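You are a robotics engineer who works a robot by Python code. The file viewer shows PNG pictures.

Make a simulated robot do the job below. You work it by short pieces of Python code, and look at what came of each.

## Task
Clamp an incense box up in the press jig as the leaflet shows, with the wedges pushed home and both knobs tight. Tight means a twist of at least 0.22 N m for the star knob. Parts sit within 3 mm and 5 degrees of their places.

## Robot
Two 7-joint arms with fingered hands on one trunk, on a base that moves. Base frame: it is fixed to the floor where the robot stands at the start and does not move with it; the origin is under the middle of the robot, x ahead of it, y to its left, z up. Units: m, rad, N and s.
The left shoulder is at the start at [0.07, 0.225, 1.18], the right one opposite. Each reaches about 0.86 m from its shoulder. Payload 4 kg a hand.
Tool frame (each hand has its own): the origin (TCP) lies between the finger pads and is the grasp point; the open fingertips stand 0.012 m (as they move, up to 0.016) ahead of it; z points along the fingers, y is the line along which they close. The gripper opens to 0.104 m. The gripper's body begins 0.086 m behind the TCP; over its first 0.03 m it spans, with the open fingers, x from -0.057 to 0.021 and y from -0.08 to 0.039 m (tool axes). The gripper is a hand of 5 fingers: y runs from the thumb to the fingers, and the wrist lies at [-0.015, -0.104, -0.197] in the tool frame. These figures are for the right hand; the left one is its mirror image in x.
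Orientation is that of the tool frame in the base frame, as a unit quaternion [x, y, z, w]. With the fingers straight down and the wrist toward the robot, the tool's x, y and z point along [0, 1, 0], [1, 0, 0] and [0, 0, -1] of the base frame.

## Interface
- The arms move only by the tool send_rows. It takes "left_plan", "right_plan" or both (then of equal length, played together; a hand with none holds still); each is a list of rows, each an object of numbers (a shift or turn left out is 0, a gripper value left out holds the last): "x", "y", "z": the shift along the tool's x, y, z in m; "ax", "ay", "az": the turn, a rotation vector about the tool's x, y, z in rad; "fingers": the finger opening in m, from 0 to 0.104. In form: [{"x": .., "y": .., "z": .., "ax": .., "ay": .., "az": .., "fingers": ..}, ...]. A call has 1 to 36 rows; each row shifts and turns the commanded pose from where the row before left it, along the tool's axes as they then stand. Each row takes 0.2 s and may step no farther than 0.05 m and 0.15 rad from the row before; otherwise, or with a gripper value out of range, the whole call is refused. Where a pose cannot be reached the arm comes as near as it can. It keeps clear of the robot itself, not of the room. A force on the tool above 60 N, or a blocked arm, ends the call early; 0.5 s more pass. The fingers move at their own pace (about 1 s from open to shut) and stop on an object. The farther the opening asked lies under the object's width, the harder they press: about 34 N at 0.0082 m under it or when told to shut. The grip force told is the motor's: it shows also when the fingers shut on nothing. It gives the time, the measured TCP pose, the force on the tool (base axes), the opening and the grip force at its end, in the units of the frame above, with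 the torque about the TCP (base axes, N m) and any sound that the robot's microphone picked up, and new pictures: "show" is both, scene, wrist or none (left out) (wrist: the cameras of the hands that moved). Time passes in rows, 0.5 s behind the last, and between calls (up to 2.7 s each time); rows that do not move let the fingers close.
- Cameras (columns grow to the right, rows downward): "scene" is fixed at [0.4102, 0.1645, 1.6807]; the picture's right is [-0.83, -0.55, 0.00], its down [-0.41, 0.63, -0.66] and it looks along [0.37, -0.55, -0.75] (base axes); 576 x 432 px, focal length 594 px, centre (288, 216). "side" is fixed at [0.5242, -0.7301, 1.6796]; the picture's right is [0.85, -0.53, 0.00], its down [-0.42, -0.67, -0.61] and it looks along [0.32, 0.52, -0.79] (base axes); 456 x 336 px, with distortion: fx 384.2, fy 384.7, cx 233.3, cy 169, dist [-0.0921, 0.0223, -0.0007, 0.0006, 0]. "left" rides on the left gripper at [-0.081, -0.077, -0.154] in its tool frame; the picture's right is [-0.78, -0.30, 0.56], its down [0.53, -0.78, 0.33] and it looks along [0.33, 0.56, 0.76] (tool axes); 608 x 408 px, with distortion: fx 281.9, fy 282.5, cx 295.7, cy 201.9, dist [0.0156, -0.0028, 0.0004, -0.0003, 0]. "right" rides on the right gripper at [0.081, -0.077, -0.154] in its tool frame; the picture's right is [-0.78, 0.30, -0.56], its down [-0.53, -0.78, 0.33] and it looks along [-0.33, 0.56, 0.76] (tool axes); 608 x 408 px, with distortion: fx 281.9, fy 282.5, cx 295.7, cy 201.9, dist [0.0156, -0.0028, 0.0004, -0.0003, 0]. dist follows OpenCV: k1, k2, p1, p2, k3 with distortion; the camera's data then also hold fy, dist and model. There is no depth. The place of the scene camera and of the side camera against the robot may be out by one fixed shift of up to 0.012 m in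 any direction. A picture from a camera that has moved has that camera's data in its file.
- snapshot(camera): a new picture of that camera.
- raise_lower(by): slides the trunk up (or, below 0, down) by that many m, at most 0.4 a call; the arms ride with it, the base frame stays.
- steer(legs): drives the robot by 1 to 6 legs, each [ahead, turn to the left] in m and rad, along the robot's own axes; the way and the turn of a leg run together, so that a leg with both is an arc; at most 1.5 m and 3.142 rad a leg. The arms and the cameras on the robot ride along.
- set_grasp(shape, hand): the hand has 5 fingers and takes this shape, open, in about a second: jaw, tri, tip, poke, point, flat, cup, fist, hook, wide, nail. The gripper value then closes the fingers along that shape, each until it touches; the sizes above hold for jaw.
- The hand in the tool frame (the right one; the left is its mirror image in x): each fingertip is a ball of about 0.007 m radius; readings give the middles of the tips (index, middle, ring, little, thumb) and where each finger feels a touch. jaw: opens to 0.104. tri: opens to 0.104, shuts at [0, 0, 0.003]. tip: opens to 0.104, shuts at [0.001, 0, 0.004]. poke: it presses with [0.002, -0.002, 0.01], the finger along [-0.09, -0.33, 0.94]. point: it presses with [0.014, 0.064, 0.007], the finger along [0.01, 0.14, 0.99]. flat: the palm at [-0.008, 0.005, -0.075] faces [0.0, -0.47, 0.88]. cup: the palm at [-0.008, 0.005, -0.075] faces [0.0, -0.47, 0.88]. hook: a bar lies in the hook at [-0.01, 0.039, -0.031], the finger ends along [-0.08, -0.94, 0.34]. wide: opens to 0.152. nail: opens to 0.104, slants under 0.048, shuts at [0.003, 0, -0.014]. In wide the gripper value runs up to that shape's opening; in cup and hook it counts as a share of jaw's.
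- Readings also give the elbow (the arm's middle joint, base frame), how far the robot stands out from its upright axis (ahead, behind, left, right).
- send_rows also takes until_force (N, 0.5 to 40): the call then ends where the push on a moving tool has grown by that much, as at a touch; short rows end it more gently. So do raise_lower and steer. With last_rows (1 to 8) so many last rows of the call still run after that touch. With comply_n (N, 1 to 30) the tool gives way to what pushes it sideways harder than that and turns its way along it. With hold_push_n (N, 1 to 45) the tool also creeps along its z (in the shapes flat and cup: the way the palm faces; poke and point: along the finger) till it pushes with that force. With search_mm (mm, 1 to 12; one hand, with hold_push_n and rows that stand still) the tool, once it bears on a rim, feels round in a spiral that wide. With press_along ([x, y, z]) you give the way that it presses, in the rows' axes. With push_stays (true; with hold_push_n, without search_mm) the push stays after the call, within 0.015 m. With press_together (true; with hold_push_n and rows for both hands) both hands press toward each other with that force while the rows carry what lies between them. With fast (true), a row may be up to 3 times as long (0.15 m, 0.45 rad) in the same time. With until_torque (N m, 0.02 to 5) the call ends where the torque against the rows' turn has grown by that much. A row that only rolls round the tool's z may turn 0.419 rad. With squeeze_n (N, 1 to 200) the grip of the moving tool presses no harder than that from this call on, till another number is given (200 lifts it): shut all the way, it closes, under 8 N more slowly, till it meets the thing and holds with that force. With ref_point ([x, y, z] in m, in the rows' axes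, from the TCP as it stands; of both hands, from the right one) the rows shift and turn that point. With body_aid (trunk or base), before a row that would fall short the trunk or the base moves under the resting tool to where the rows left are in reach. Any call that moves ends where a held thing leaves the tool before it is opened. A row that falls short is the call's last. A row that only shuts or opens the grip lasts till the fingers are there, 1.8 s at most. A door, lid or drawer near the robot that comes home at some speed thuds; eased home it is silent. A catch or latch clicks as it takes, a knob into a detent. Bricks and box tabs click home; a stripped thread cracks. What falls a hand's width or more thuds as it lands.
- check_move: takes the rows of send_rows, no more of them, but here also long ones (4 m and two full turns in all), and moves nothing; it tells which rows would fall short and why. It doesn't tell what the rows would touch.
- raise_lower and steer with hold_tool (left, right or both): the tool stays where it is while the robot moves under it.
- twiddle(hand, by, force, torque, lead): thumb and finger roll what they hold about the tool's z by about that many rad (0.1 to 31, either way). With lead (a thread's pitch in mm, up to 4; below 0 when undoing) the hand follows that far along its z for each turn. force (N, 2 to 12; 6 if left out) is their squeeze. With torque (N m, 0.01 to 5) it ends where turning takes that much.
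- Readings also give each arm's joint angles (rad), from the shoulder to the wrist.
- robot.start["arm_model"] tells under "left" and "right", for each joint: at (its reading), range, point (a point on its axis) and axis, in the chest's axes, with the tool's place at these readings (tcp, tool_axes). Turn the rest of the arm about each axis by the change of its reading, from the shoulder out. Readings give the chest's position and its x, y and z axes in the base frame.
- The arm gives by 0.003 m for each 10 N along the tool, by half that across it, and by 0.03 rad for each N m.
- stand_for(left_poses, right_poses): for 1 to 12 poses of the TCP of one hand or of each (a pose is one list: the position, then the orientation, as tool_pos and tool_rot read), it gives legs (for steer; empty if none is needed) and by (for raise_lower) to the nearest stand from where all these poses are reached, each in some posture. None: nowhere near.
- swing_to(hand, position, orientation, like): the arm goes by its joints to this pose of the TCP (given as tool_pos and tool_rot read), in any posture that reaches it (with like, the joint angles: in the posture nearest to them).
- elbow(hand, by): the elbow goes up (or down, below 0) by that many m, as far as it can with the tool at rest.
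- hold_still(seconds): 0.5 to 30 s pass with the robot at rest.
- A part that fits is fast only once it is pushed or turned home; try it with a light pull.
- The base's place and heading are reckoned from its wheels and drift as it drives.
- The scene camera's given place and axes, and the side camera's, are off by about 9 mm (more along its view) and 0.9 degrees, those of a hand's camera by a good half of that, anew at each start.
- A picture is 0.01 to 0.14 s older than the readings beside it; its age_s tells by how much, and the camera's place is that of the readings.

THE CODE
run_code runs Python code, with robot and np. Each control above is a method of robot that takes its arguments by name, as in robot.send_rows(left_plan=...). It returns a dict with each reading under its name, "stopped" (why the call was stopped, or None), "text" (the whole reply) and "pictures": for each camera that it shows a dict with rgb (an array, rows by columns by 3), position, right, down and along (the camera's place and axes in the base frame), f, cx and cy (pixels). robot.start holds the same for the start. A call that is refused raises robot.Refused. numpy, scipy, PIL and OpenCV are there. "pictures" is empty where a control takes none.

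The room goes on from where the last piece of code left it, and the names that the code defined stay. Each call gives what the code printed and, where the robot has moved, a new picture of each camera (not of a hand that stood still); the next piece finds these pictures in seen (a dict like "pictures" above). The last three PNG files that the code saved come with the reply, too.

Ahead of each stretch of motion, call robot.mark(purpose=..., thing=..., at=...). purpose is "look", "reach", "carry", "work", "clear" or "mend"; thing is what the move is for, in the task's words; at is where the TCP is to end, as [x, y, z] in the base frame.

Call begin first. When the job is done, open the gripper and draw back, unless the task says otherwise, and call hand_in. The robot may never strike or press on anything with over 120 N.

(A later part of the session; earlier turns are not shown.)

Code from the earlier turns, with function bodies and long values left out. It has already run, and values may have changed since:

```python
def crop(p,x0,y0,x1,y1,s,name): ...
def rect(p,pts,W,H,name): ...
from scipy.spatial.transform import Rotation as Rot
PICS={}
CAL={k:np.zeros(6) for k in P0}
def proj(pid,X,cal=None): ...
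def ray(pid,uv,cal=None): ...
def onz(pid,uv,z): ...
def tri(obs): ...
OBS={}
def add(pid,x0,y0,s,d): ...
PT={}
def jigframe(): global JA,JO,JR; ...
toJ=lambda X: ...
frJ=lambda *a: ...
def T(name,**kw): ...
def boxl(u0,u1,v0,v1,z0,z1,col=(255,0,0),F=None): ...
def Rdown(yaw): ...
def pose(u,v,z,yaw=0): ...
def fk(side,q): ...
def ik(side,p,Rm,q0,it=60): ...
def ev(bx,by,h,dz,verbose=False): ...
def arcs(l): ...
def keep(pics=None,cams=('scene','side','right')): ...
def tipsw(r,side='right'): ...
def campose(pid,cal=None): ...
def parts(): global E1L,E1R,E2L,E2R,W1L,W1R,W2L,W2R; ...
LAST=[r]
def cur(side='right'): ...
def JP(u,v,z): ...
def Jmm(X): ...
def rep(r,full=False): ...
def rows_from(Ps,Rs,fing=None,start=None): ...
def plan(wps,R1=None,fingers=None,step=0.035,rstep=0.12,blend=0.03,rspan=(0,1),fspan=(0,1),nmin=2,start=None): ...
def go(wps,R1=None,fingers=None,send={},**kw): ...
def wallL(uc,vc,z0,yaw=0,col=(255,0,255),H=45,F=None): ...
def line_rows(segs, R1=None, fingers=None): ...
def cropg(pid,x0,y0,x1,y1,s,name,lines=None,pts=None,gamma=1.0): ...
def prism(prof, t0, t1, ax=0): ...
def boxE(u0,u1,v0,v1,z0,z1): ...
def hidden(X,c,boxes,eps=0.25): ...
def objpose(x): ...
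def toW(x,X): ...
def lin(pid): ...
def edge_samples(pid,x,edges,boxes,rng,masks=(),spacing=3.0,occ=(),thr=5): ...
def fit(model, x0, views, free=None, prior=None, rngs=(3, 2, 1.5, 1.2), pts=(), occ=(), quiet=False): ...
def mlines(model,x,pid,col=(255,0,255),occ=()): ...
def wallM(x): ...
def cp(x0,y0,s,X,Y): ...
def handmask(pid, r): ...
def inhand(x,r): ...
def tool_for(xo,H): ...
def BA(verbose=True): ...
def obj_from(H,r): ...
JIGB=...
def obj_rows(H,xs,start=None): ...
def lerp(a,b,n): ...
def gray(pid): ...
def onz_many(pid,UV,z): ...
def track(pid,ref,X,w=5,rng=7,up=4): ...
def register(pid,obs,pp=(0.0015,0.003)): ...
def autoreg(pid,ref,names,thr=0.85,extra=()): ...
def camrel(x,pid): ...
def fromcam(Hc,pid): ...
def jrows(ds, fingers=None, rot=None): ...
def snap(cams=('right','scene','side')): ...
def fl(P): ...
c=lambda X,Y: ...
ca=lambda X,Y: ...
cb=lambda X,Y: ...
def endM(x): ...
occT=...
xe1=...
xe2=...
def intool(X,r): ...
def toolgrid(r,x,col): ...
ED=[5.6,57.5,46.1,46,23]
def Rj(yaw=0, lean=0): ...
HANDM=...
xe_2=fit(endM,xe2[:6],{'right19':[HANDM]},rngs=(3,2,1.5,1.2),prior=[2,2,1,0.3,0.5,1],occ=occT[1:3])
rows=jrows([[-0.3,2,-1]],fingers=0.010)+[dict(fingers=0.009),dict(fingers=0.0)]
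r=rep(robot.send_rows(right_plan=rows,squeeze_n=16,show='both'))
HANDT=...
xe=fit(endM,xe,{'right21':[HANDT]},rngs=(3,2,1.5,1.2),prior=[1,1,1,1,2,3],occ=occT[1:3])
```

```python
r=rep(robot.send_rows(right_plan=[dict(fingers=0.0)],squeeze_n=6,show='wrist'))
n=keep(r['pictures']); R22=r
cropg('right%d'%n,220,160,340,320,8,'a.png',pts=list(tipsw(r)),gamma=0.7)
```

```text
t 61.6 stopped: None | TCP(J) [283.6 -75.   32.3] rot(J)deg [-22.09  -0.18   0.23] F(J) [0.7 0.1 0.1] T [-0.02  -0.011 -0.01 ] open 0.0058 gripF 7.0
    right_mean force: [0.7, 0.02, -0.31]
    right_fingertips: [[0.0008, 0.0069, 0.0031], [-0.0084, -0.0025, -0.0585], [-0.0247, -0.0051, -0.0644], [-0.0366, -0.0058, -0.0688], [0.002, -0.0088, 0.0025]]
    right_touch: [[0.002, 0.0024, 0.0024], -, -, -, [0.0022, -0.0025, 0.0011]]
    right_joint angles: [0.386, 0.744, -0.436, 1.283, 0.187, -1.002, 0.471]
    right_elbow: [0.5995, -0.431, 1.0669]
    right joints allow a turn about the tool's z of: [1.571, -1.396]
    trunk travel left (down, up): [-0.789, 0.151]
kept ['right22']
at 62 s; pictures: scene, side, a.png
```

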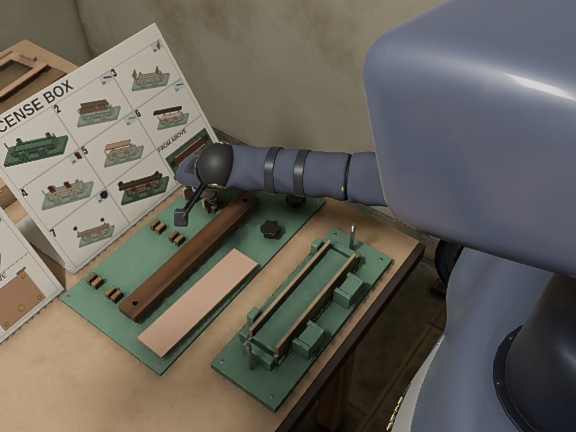

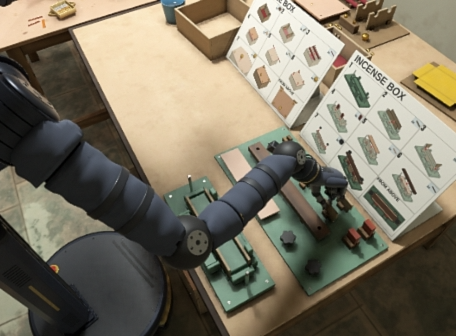

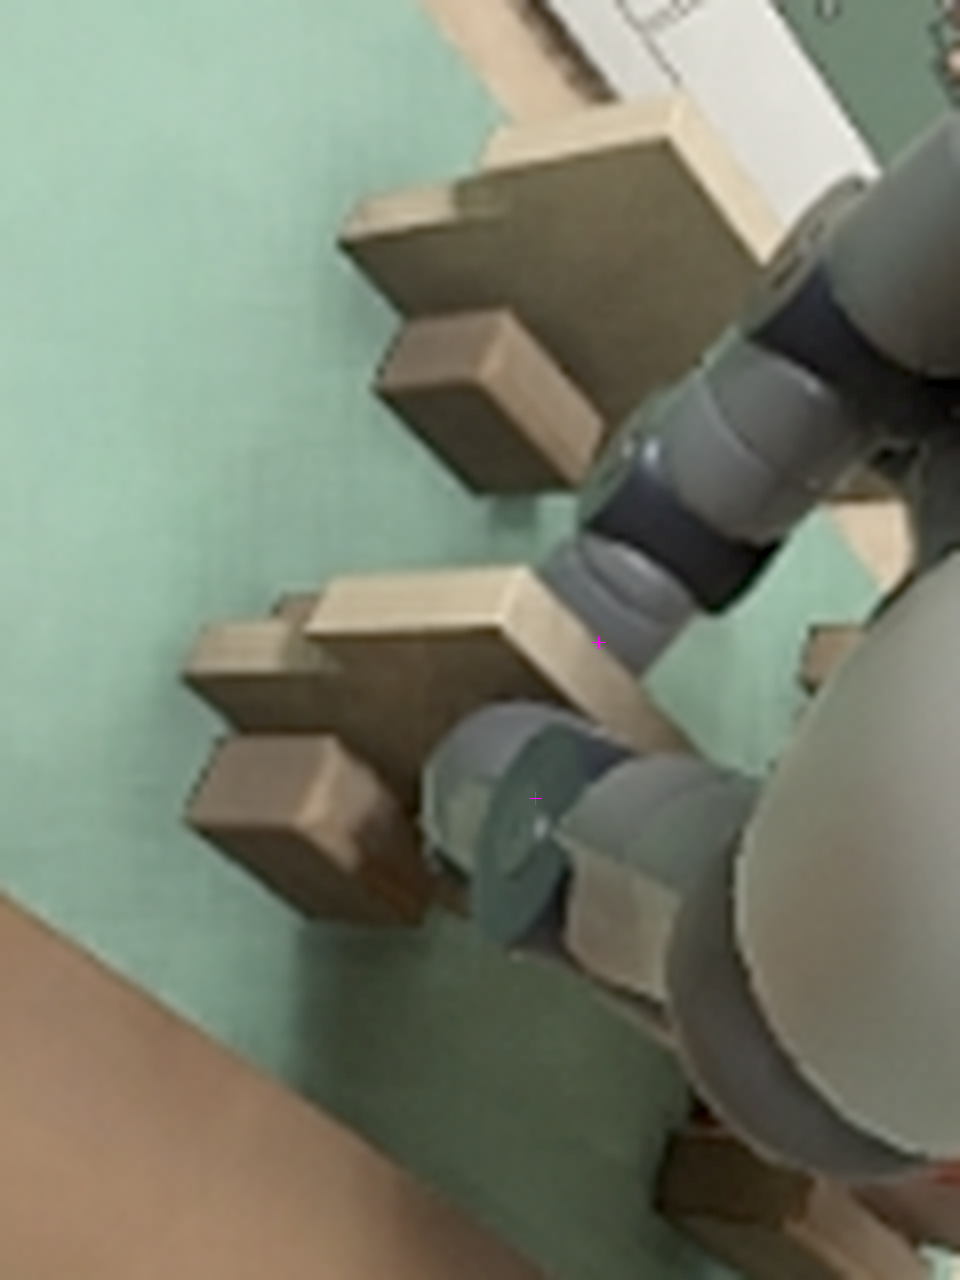

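```python
xe=fit(endM,[283.9,-84.6,36,0,0,0],{'right22':[HANDT]},rngs=(3,2,1.5,1.2),prior=[1,1,0.5,0.5,1,2],occ=occT[1:3]); H=inhand(xe,R22); print(H[0]*1000)
P,Q=tool_for([0,118.5,98,0,0,90],H); j=Jmm(cur()[0]); jt=Jmm(P); print(jt)
up=jrows([[0,0,3],[0,0,6],[0,0,9]]); p0,R0=cur(); st=(p0+[0,0,0.018],R0)
rows=up+plan([JP(j[0],j[1],122),JP(jt[0],jt[1],122),P],Q,step=0.036,rstep=0.135,blend=0.035,rspan=(0.1,0.92),start=st)
ck=robot.check_move(right_plan=rows); print(len(rows),ck['text'])
robot.mark(purpose='carry',thing='first end wall',at=fl(JP(jt[0],jt[1],42)))
if ck['text'].startswith('every row'): r=rep(robot.send_rows(right_plan=rows))
```

```text
fit [283.86 -87.11  36.01  -2.6   -1.16  -0.99] 
   sd [0.71 0.52 0.48 0.87 0.63 1.24] {'right22': 29} med res px 0.15
[-12.5932   0.1758   1.1442]
[-12.2461 117.9985  94.8837]
24 every row is in reach
right fingertips at the last pose, as now bent (base frame): [[0.712, -0.195, 0.89], [0.7, -0.203, 0.951], [0.714, -0.206, 0.963], [0.723, -0.207, 0.972], [0.71, -0.211, 0.891]]
t 66.7 stopped: None | TCP(J) [-10.7 120.3  94.1] rot(J)deg [-15.73 -14.69  89.76] F(J) [ 0.5 -0.7 -1.2] T [0.029 0.021 0.05 ] open 0.0044 gripF 6.0
    right_fingertips: [[0.0005, 0.0078, 0.0037], [-0.0082, -0.0026, -0.0591], [-0.0252, -0.0045, -0.0652], [-0.0367, -0.0051, -0.0693], [0.0005, -0.0083, 0.0018]]
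    right_touch: [[0.0001, 0.0015, 0.0026], -, -, -, [0.0008, -0.0029, 0.0026]]
    right_joint angles: [-0.098, 1.347, -0.646, 2.288, 0.84, -0.506, -0.49]
    right_elbow: [0.526, -0.5538, 1.2118]
    right joints allow a turn about the tool's z of: [1.745, -4.014]
    trunk travel left (down, up): [-0.789, 0.151]
at 67 s; pictures: scene, right, side
```

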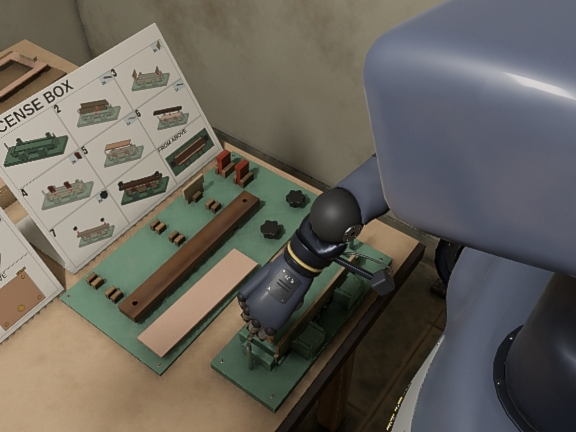

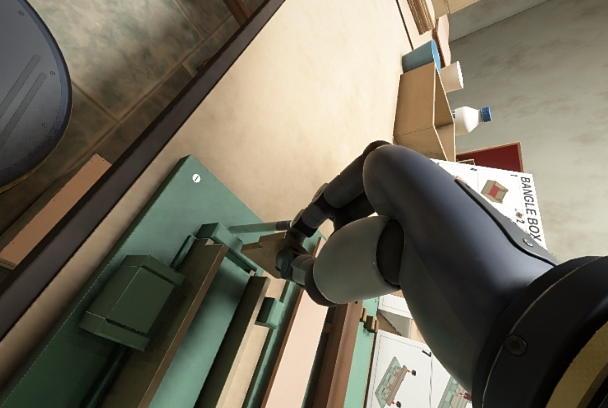

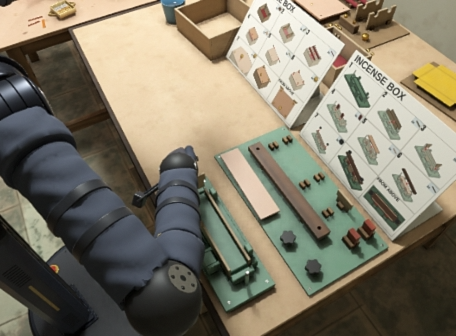

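```python
n=keep(); R23=LAST[0]
x0=fromcam(camrel(xe,'right22'),'right23'); print(x0)
L=mlines(wallM,[-26.4,0.4,45.8,0,0,0],'right23',(255,255,0),occ=JIGB)+mlines(wallM,[26.3,0.4,45.8,0,0,0],'right23',(255,255,0),occ=JIGB)
cropg('right23',170,160,330,330,9,'a.png',lines=mlines(endM,x0,'right23')+L,pts=list(PT.values()),gamma=0.55)
cropg('right23',170,160,330,330,9,'b.png',gamma=0.5)
cropg('scene23',225,295,305,385,15,'c.png',lines=mlines(endM,x0,'scene23'),gamma=0.6)
```

```text
kept ['scene23', 'side23', 'right23']
[  1.8804 120.7492  98.6085   0.2303   0.1038  89.4399]
at 67 s; pictures: a.png, b.png, c.png
```

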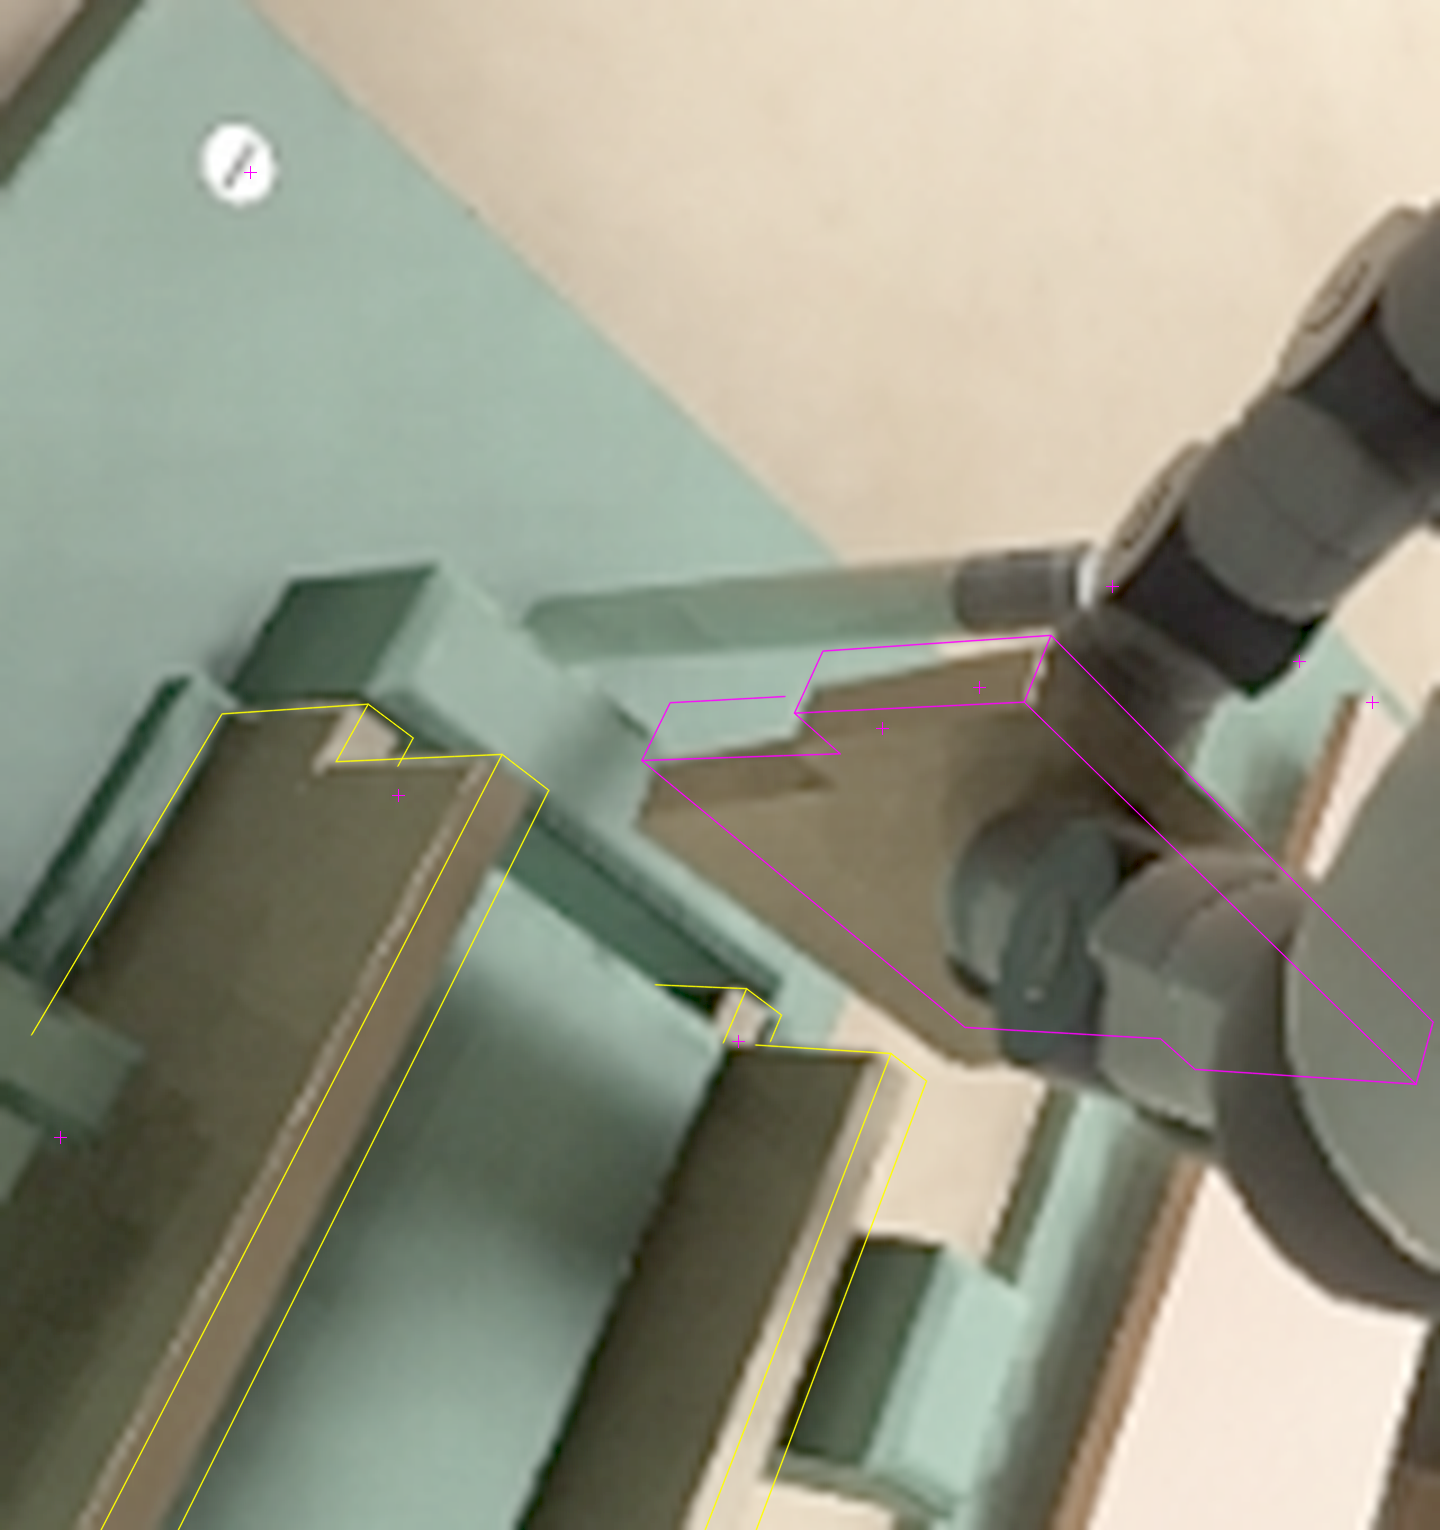

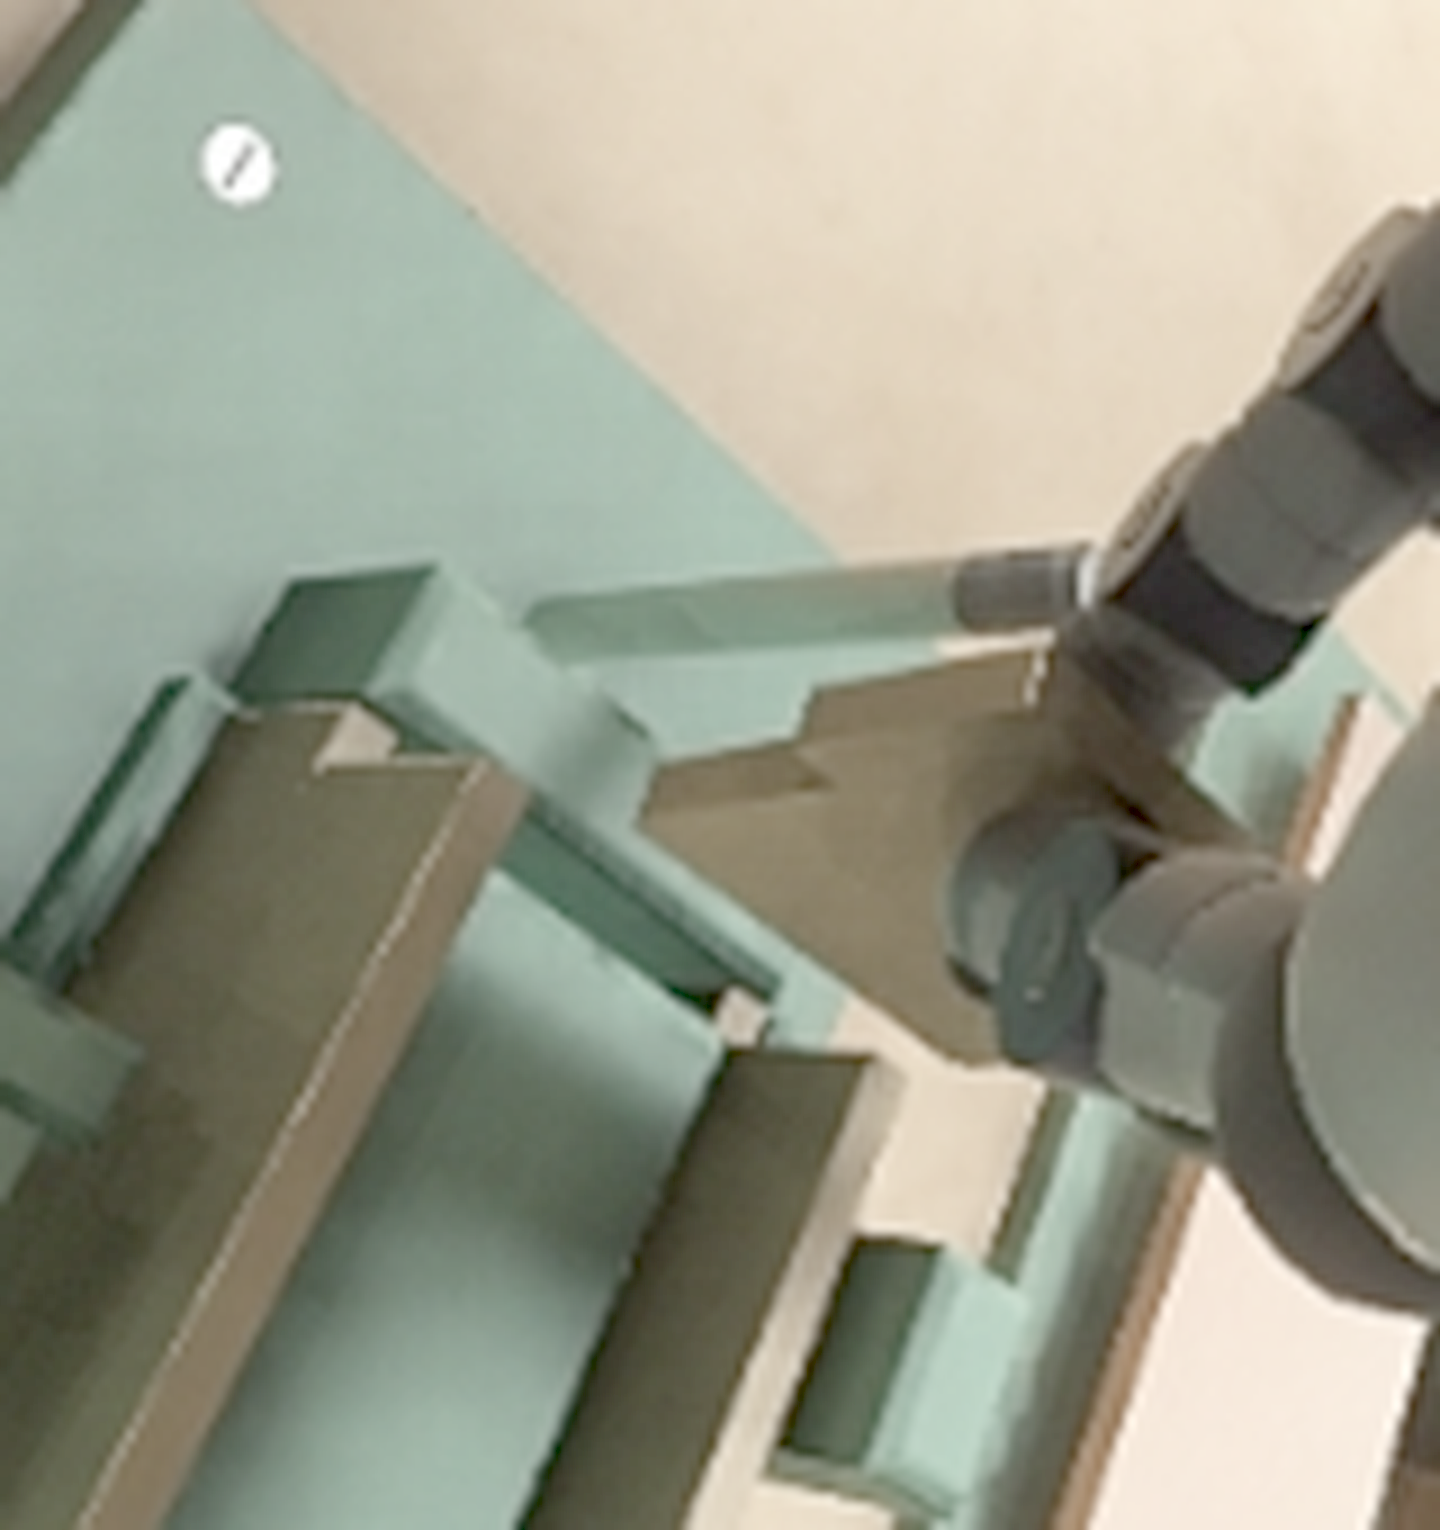

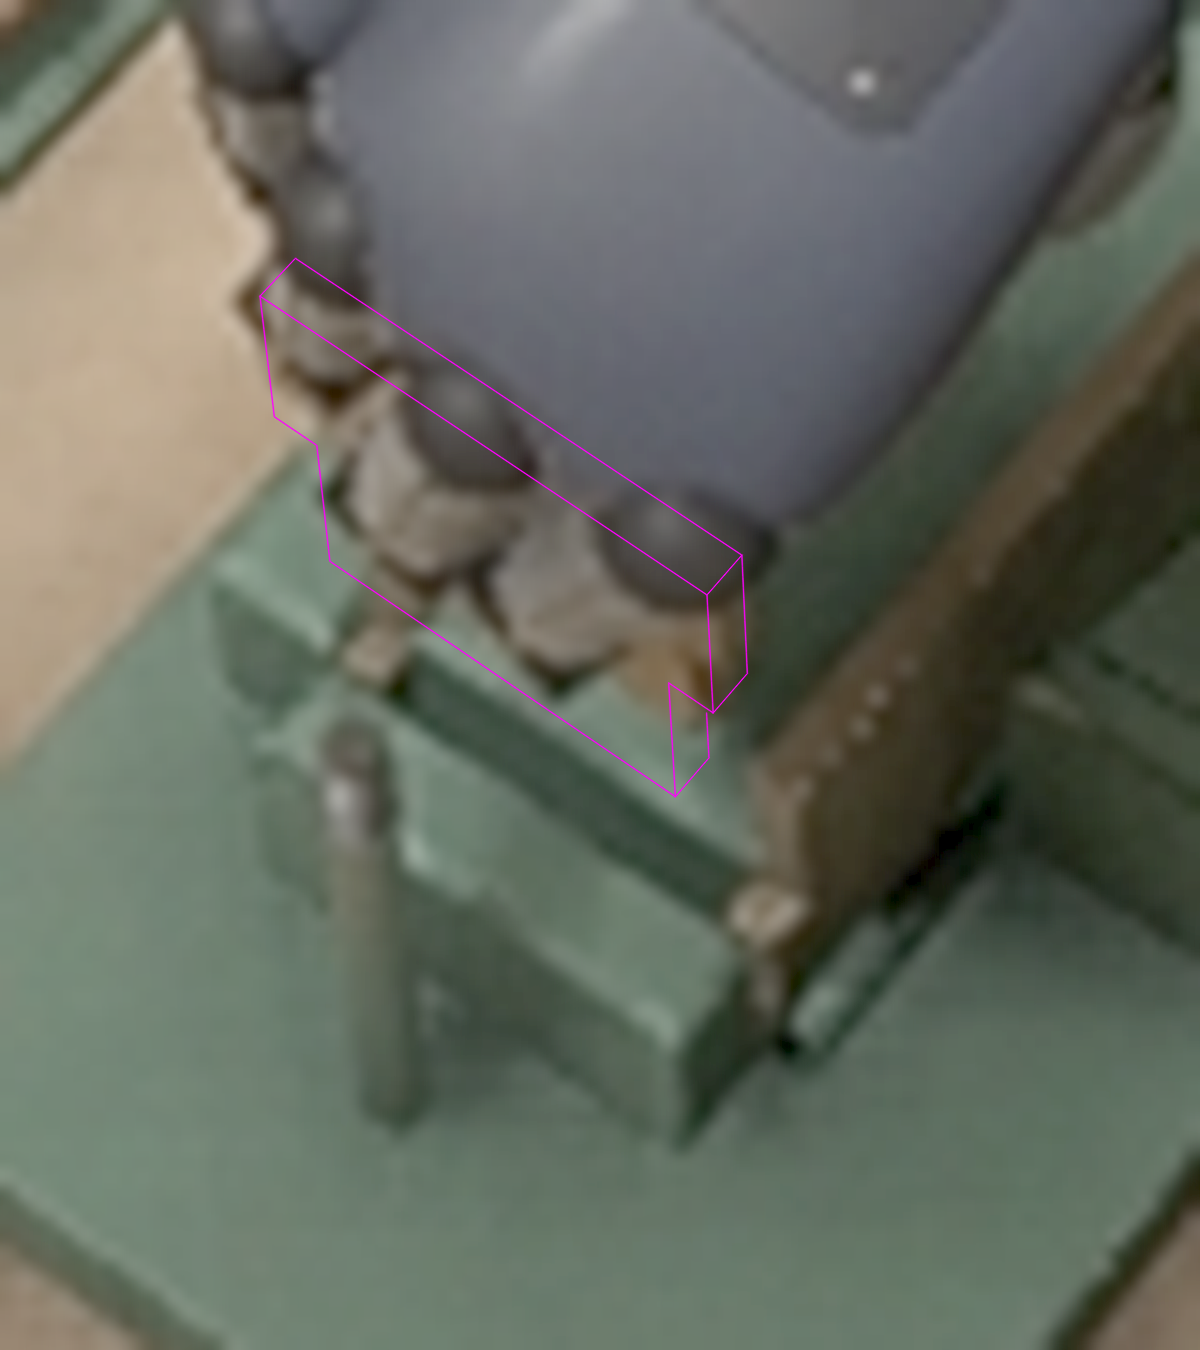

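```python
add('right14',0,70,7,dict(EOT=(567,770),EOB=(566,858),EIT=(720,838),RLO=(682,965)))
add('right23',170,160,9,dict(J2=(238,164),EOT=(438,565),EOB=(292,580),EIT=(362,695),SL=(1096,577),RLO=(188,677)))
add('right16',90,120,12,dict(EOT=(92,432),EOB=(68,655),EIT=(360,600),RLO=(255,848)))
for k in ['SL','J2','BLL','BLR']:
    t=track('right16','right14',PT[k]); 
    if t and t[1]>0.85: OBS[k]['right16']=t[0]
for k in ['J2','BLL','BLR','T2']:
    for ref in['right14','right1']:
        t=track('right23',ref,PT[k]); print(k,ref,t)
cropg('right23',60,230,230,408,8,'b.png',pts=list(PT.values()),gamma=0.5)
BA(False)
for k in['SL','J2','EOT','EOB','EIT','RLO','C1','C2']: print(k,np.round(Jmm(PT[k]),1),{p:round(float(np.linalg.norm(proj(p,PT[k])[0]-OBS[k][p])),1) for p in OBS[k]})
print(CAL['right'],CAL['right23'])
```

```text
J2 right14 None
J2 right1 None
BLL right14 (array([175.0156, 285.9162]), 0.93072909116745)
BLL right1 (array([174.5156, 285.9162]), 0.9616193771362305)
BLR right14 (array([146.9988, 334.7068]), 0.760430097579956)
BLR right1 (array([146.4988, 335.2068]), 0.8002194166183472)
T2 right14 (array([309.8911, 226.5136]), 0.31683436036109924)
T2 right1 (array([307.3911, 240.2636]), 0.3410143256187439)
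JO [ 0.7168 -0.3235  0.7984] JA -2.182634783717443 cost 99.28122555529797
SL [ -0.1 148.3  75.4] {'scene0': 0.2, 'side0': 0.3, 'right0': 0.6, 'left0': 0.4, 'right1': 0.1, 'right14': 0.2, 'right23': 0.5, 'right16': 0.2}
J2 [-55.8 165.   -0. ] {'scene0': 0.2, 'side0': 0.2, 'right0': 0.2, 'left0': 0.2, 'right14': 0.2, 'right23': 0.3}
EOT [-29.7 134.4  24.6] {'right14': 0.3, 'right23': 0.5, 'right16': 0.3}
EOB [-28.9 134.9  -0. ] {'right14': 0.2, 'right23': 0.2, 'right16': 0.3}
EIT [-27.9 121.3  21.3] {'right14': 0.1, 'right23': 0.2, 'right16': 0.2}
RLO [-35.5 119.6   5.2] {'right14': 0.2, 'right23': 0.3, 'right16': 0.3}
C1 [ 23.5 114.5  24.9] {'right6': 0.3, 'right1': 0.3, 'right0': 0.3, 'scene0': 0.3, 'left0': 1.7}
C2 [-23.4 114.3  25. ] {'right6': 0.1, 'right1': 0.2, 'right0': 0.2, 'scene0': 0.3, 'side0': 0.3, 'left0': 0.4, 'right14': 0.1}
[ 0.0009  0.0011 -0.004  -0.0155  0.0035  0.0032] [ 0.0007  0.0002 -0.0003 -0.0003  0.0004  0.0008]
at 67 s; pictures: b.png
```

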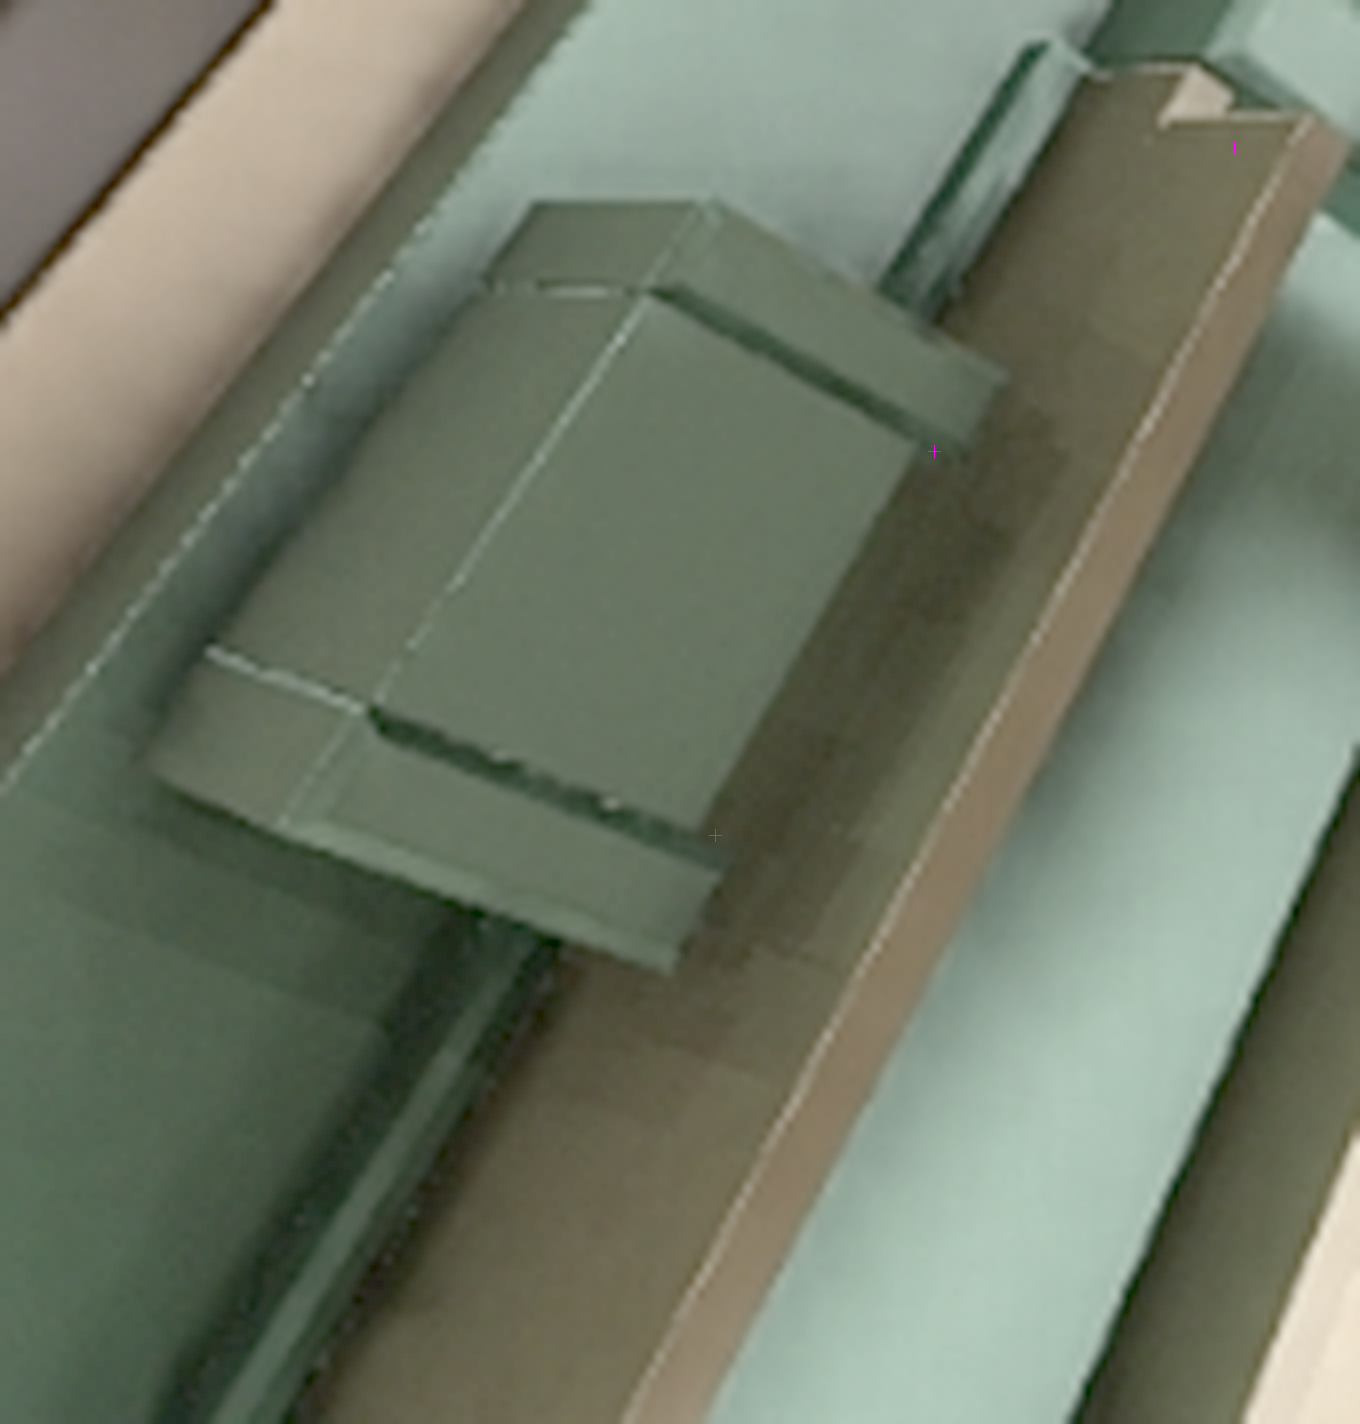

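```python
import inspect
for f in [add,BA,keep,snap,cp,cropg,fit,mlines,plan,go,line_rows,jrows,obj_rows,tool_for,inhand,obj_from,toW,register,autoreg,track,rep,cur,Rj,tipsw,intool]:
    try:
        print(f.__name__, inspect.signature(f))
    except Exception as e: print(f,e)
print(ED, x0)
print(type(endM))
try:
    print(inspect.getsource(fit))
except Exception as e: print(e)
print({k:np.round(Jmm(v),1) for k,v in PT.items()})
```

```text
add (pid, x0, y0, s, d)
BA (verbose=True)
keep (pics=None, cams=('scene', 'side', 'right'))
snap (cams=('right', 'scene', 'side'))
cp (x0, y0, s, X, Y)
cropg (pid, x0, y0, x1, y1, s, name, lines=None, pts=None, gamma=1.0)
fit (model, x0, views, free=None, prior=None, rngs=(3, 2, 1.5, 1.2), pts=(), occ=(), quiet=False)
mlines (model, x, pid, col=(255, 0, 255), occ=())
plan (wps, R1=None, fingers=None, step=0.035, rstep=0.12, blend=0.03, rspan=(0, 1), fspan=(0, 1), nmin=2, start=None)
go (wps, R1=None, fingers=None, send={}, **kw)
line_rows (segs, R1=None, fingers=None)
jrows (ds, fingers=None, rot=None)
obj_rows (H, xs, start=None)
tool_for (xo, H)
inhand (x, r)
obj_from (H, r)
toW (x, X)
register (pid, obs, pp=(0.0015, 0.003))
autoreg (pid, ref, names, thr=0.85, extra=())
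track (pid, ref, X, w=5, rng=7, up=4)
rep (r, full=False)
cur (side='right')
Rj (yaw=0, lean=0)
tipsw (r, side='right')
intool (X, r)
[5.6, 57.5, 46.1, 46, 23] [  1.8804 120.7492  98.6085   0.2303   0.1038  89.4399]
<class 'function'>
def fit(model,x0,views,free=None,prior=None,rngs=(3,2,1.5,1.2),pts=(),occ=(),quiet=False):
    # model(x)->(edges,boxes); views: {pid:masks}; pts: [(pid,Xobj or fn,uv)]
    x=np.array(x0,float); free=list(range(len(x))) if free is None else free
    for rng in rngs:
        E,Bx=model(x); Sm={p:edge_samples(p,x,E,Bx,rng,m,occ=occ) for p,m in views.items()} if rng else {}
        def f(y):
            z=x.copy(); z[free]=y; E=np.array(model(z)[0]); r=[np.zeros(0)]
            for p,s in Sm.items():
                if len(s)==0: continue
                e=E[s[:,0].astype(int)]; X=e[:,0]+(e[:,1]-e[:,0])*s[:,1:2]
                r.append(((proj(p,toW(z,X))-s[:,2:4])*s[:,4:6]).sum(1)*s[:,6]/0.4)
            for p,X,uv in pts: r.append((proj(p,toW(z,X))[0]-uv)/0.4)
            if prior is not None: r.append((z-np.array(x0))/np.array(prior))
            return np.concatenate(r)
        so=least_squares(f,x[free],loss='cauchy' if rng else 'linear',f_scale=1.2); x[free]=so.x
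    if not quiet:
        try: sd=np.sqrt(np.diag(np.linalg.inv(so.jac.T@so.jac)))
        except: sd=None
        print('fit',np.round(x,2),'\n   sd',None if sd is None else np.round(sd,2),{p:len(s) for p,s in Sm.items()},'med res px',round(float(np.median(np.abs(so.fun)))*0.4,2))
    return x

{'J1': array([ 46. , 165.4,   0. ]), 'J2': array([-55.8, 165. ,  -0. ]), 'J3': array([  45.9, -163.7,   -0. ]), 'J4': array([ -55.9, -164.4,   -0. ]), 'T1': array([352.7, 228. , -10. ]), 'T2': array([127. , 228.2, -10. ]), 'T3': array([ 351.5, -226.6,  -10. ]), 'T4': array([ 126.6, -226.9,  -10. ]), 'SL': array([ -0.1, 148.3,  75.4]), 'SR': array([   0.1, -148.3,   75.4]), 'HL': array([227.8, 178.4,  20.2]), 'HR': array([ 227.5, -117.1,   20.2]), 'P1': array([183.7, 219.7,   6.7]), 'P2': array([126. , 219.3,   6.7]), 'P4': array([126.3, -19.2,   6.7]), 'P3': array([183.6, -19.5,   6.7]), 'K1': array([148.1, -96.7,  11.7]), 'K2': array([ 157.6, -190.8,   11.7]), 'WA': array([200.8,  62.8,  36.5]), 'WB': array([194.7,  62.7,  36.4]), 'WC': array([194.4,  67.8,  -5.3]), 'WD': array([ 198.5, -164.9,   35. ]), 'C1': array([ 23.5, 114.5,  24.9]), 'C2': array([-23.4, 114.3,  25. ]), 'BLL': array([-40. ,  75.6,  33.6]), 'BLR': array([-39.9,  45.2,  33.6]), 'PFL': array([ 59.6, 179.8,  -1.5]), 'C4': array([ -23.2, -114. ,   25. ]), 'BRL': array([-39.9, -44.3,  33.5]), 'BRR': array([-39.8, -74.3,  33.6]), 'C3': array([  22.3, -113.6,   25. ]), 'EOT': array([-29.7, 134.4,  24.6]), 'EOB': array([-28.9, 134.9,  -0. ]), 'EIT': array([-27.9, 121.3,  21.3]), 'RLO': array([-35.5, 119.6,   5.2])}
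at 67 s; pictures: none, as the robot has not moved
```

```python
from PIL import Image
print(PICS['right23'].keys())
Image.fromarray(PICS['right23']['rgb']).resize((1216,816),Image.BICUBIC).save('a.png')
Image.fromarray(PICS['scene23']['rgb']).resize((1152,864),Image.BICUBIC).save('b.png')
Image.fromarray(PICS['side23']['rgb']).resize((912,672),Image.BICUBIC).save('c.png')
```

```text
Traceback (most recent call last):
  File "code78", line 3, in <module>
    print(PICS['right23'].keys())
          ^^^^^^^^^^^^^^^^^^^^
AttributeError: 'tuple' object has no attribute 'keys'
at 67 s; pictures: none, as the robot has not moved
```

```python
Image.fromarray(PICS['right23'][1]['rgb']).resize((1216,816),Image.BICUBIC).save('a.png')
Image.fromarray(PICS['scene23'][1]['rgb']).resize((1152,864),Image.BICUBIC).save('b.png')
Image.fromarray(PICS['side23'][1]['rgb']).resize((912,672),Image.BICUBIC).save('c.png')
```

```text
at 67 s; pictures: a.png, b.png, c.png
```

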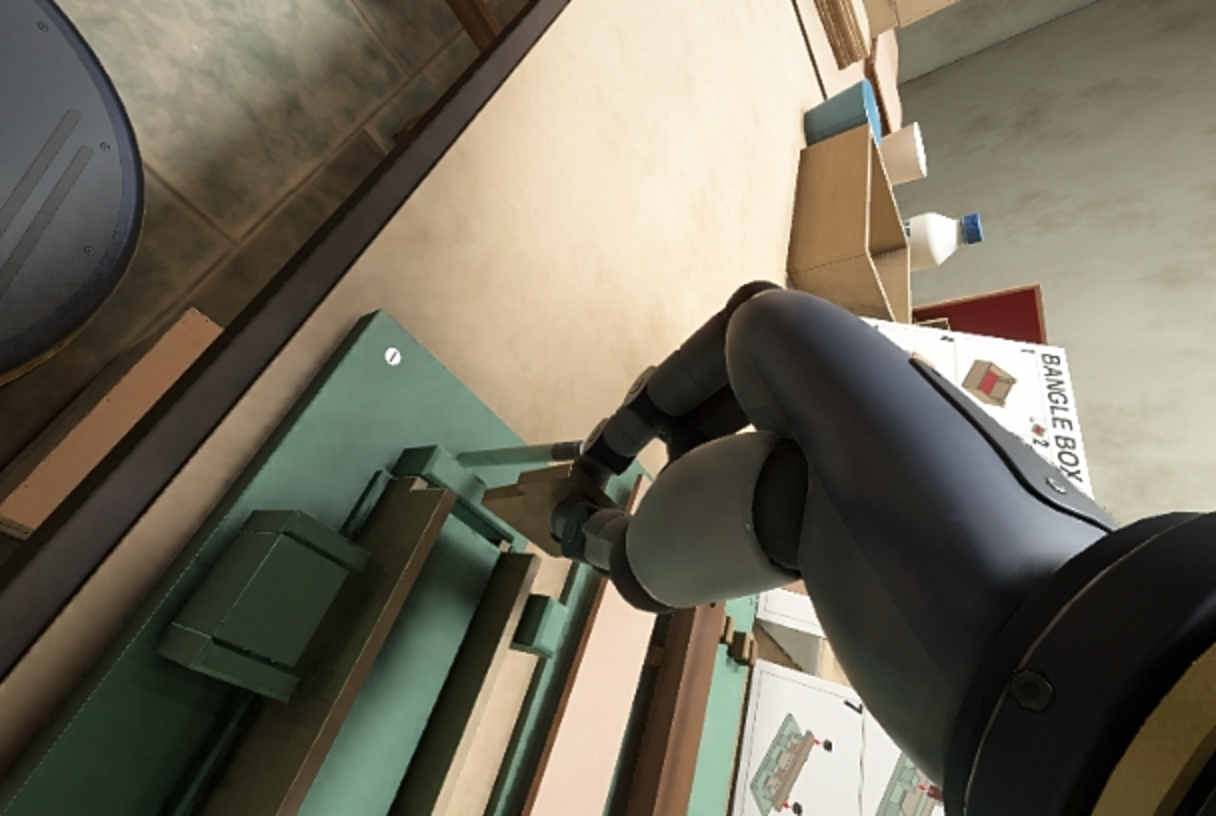

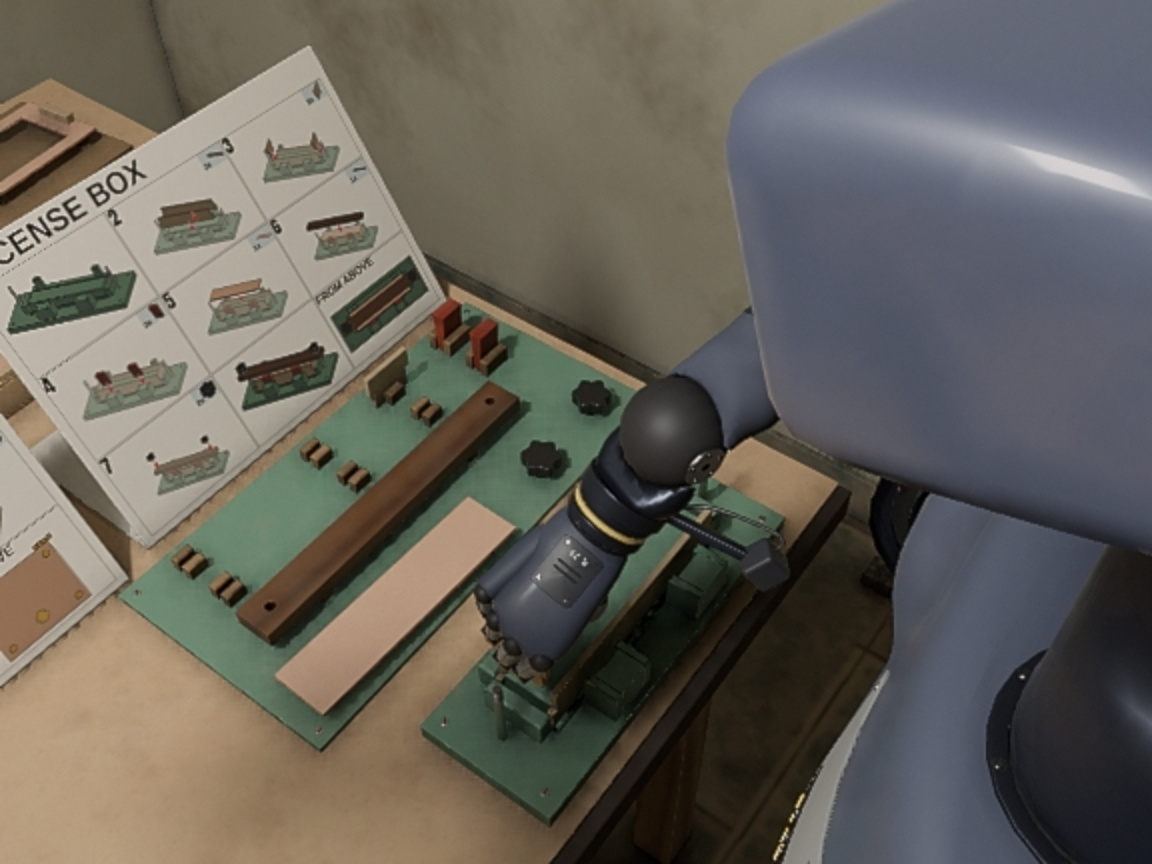

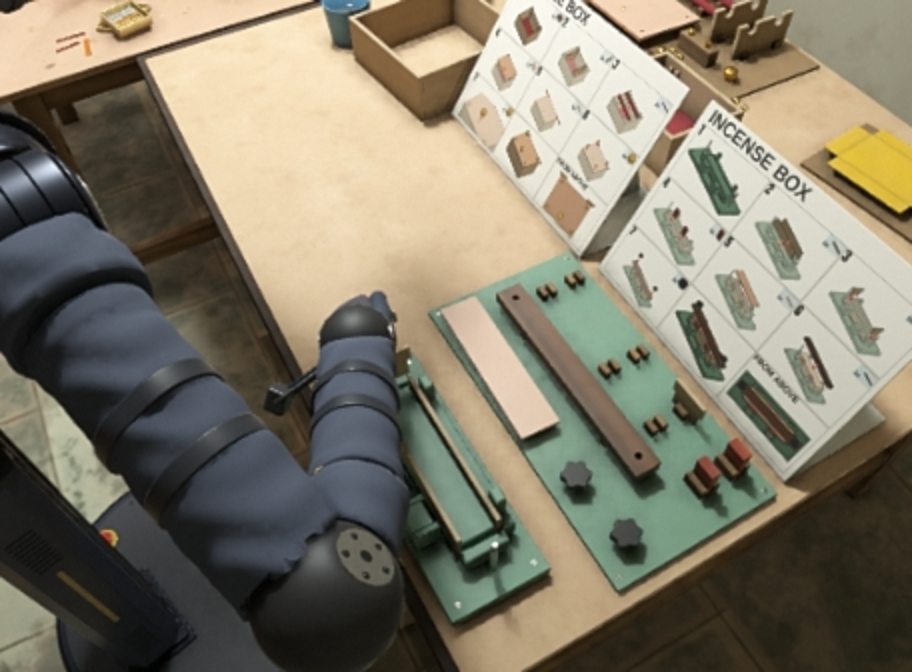

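```python
add('right23',60,230,8,{'BLL':(918,445),'BLR':(700,832)})
BA(False)
print({k:round(float(np.linalg.norm(proj('right23',PT[k])[0]-OBS[k]['right23'])),1) for k in OBS if 'right23' in OBS[k]})
t=ED[0]/2; l1=ED[1]/2; l2=ED[2]/2; H=ED[3]; h=ED[4]
c=lambda X,Y: cp(170,160,9,X,Y)
pts=[('right23',(t,l1,0),c(1048,648)),('right23',(-t,l1,0),c(1028,706)),('right23',(t,l1,-h),c(812,690)),('right23',(-t,l1,-h),c(795,743)),
     ('right23',(t,l2,-H),c(658,768)),('right23',(-t,l2,-H),c(637,825)),('right23',(-t,-l2,-H),c(962,1062)),('right23',(-t,l2,-h),c(835,787))]
xa=fit(endM,x0,{},prior=[2,2,2,10,10,5],rngs=(0,),pts=pts)
def eul(x): return np.round((Rot.from_rotvec(np.radians(x[3:6]))*Rot.from_rotvec([0,0,-np.pi/2])).as_rotvec()*180/np.pi,2)
print(eul(xa), np.round(Jmm(toW(xa,[(0,0,-H),(0,l2,-H),(0,-l2,-H)])),1))
L=mlines(endM,xa,'right23')
cropg('right23',170,160,330,310,8,'a.png',lines=L,gamma=0.7)
cropg('right23',170,160,330,310,8,'b.png',gamma=0.7)
cropg('scene23',230,300,310,380,12,'c.png',lines=mlines(endM,xa,'scene23'),gamma=0.7)
```

```text
JO [ 0.7168 -0.3236  0.7984] JA -2.175013092935495 cost 99.72725221048978
{'J2': 0.3, 'SL': 0.5, 'BLL': 0.2, 'BLR': 0.2, 'EOT': 0.5, 'EOB': 0.2, 'EIT': 0.2, 'RLO': 0.3}
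fit [  5.49 123.    97.08  -5.39   4.83  91.29] 
   sd [0.84 0.63 0.99 0.35 0.47 0.48] {} med res px 0.33
[-6.49 -0.36  1.4 ] [[  5.8 117.8  51.4]
 [-17.2 117.2  51.3]
 [ 28.9 118.4  51.5]]
at 67 s; pictures: a.png, b.png, c.png
```

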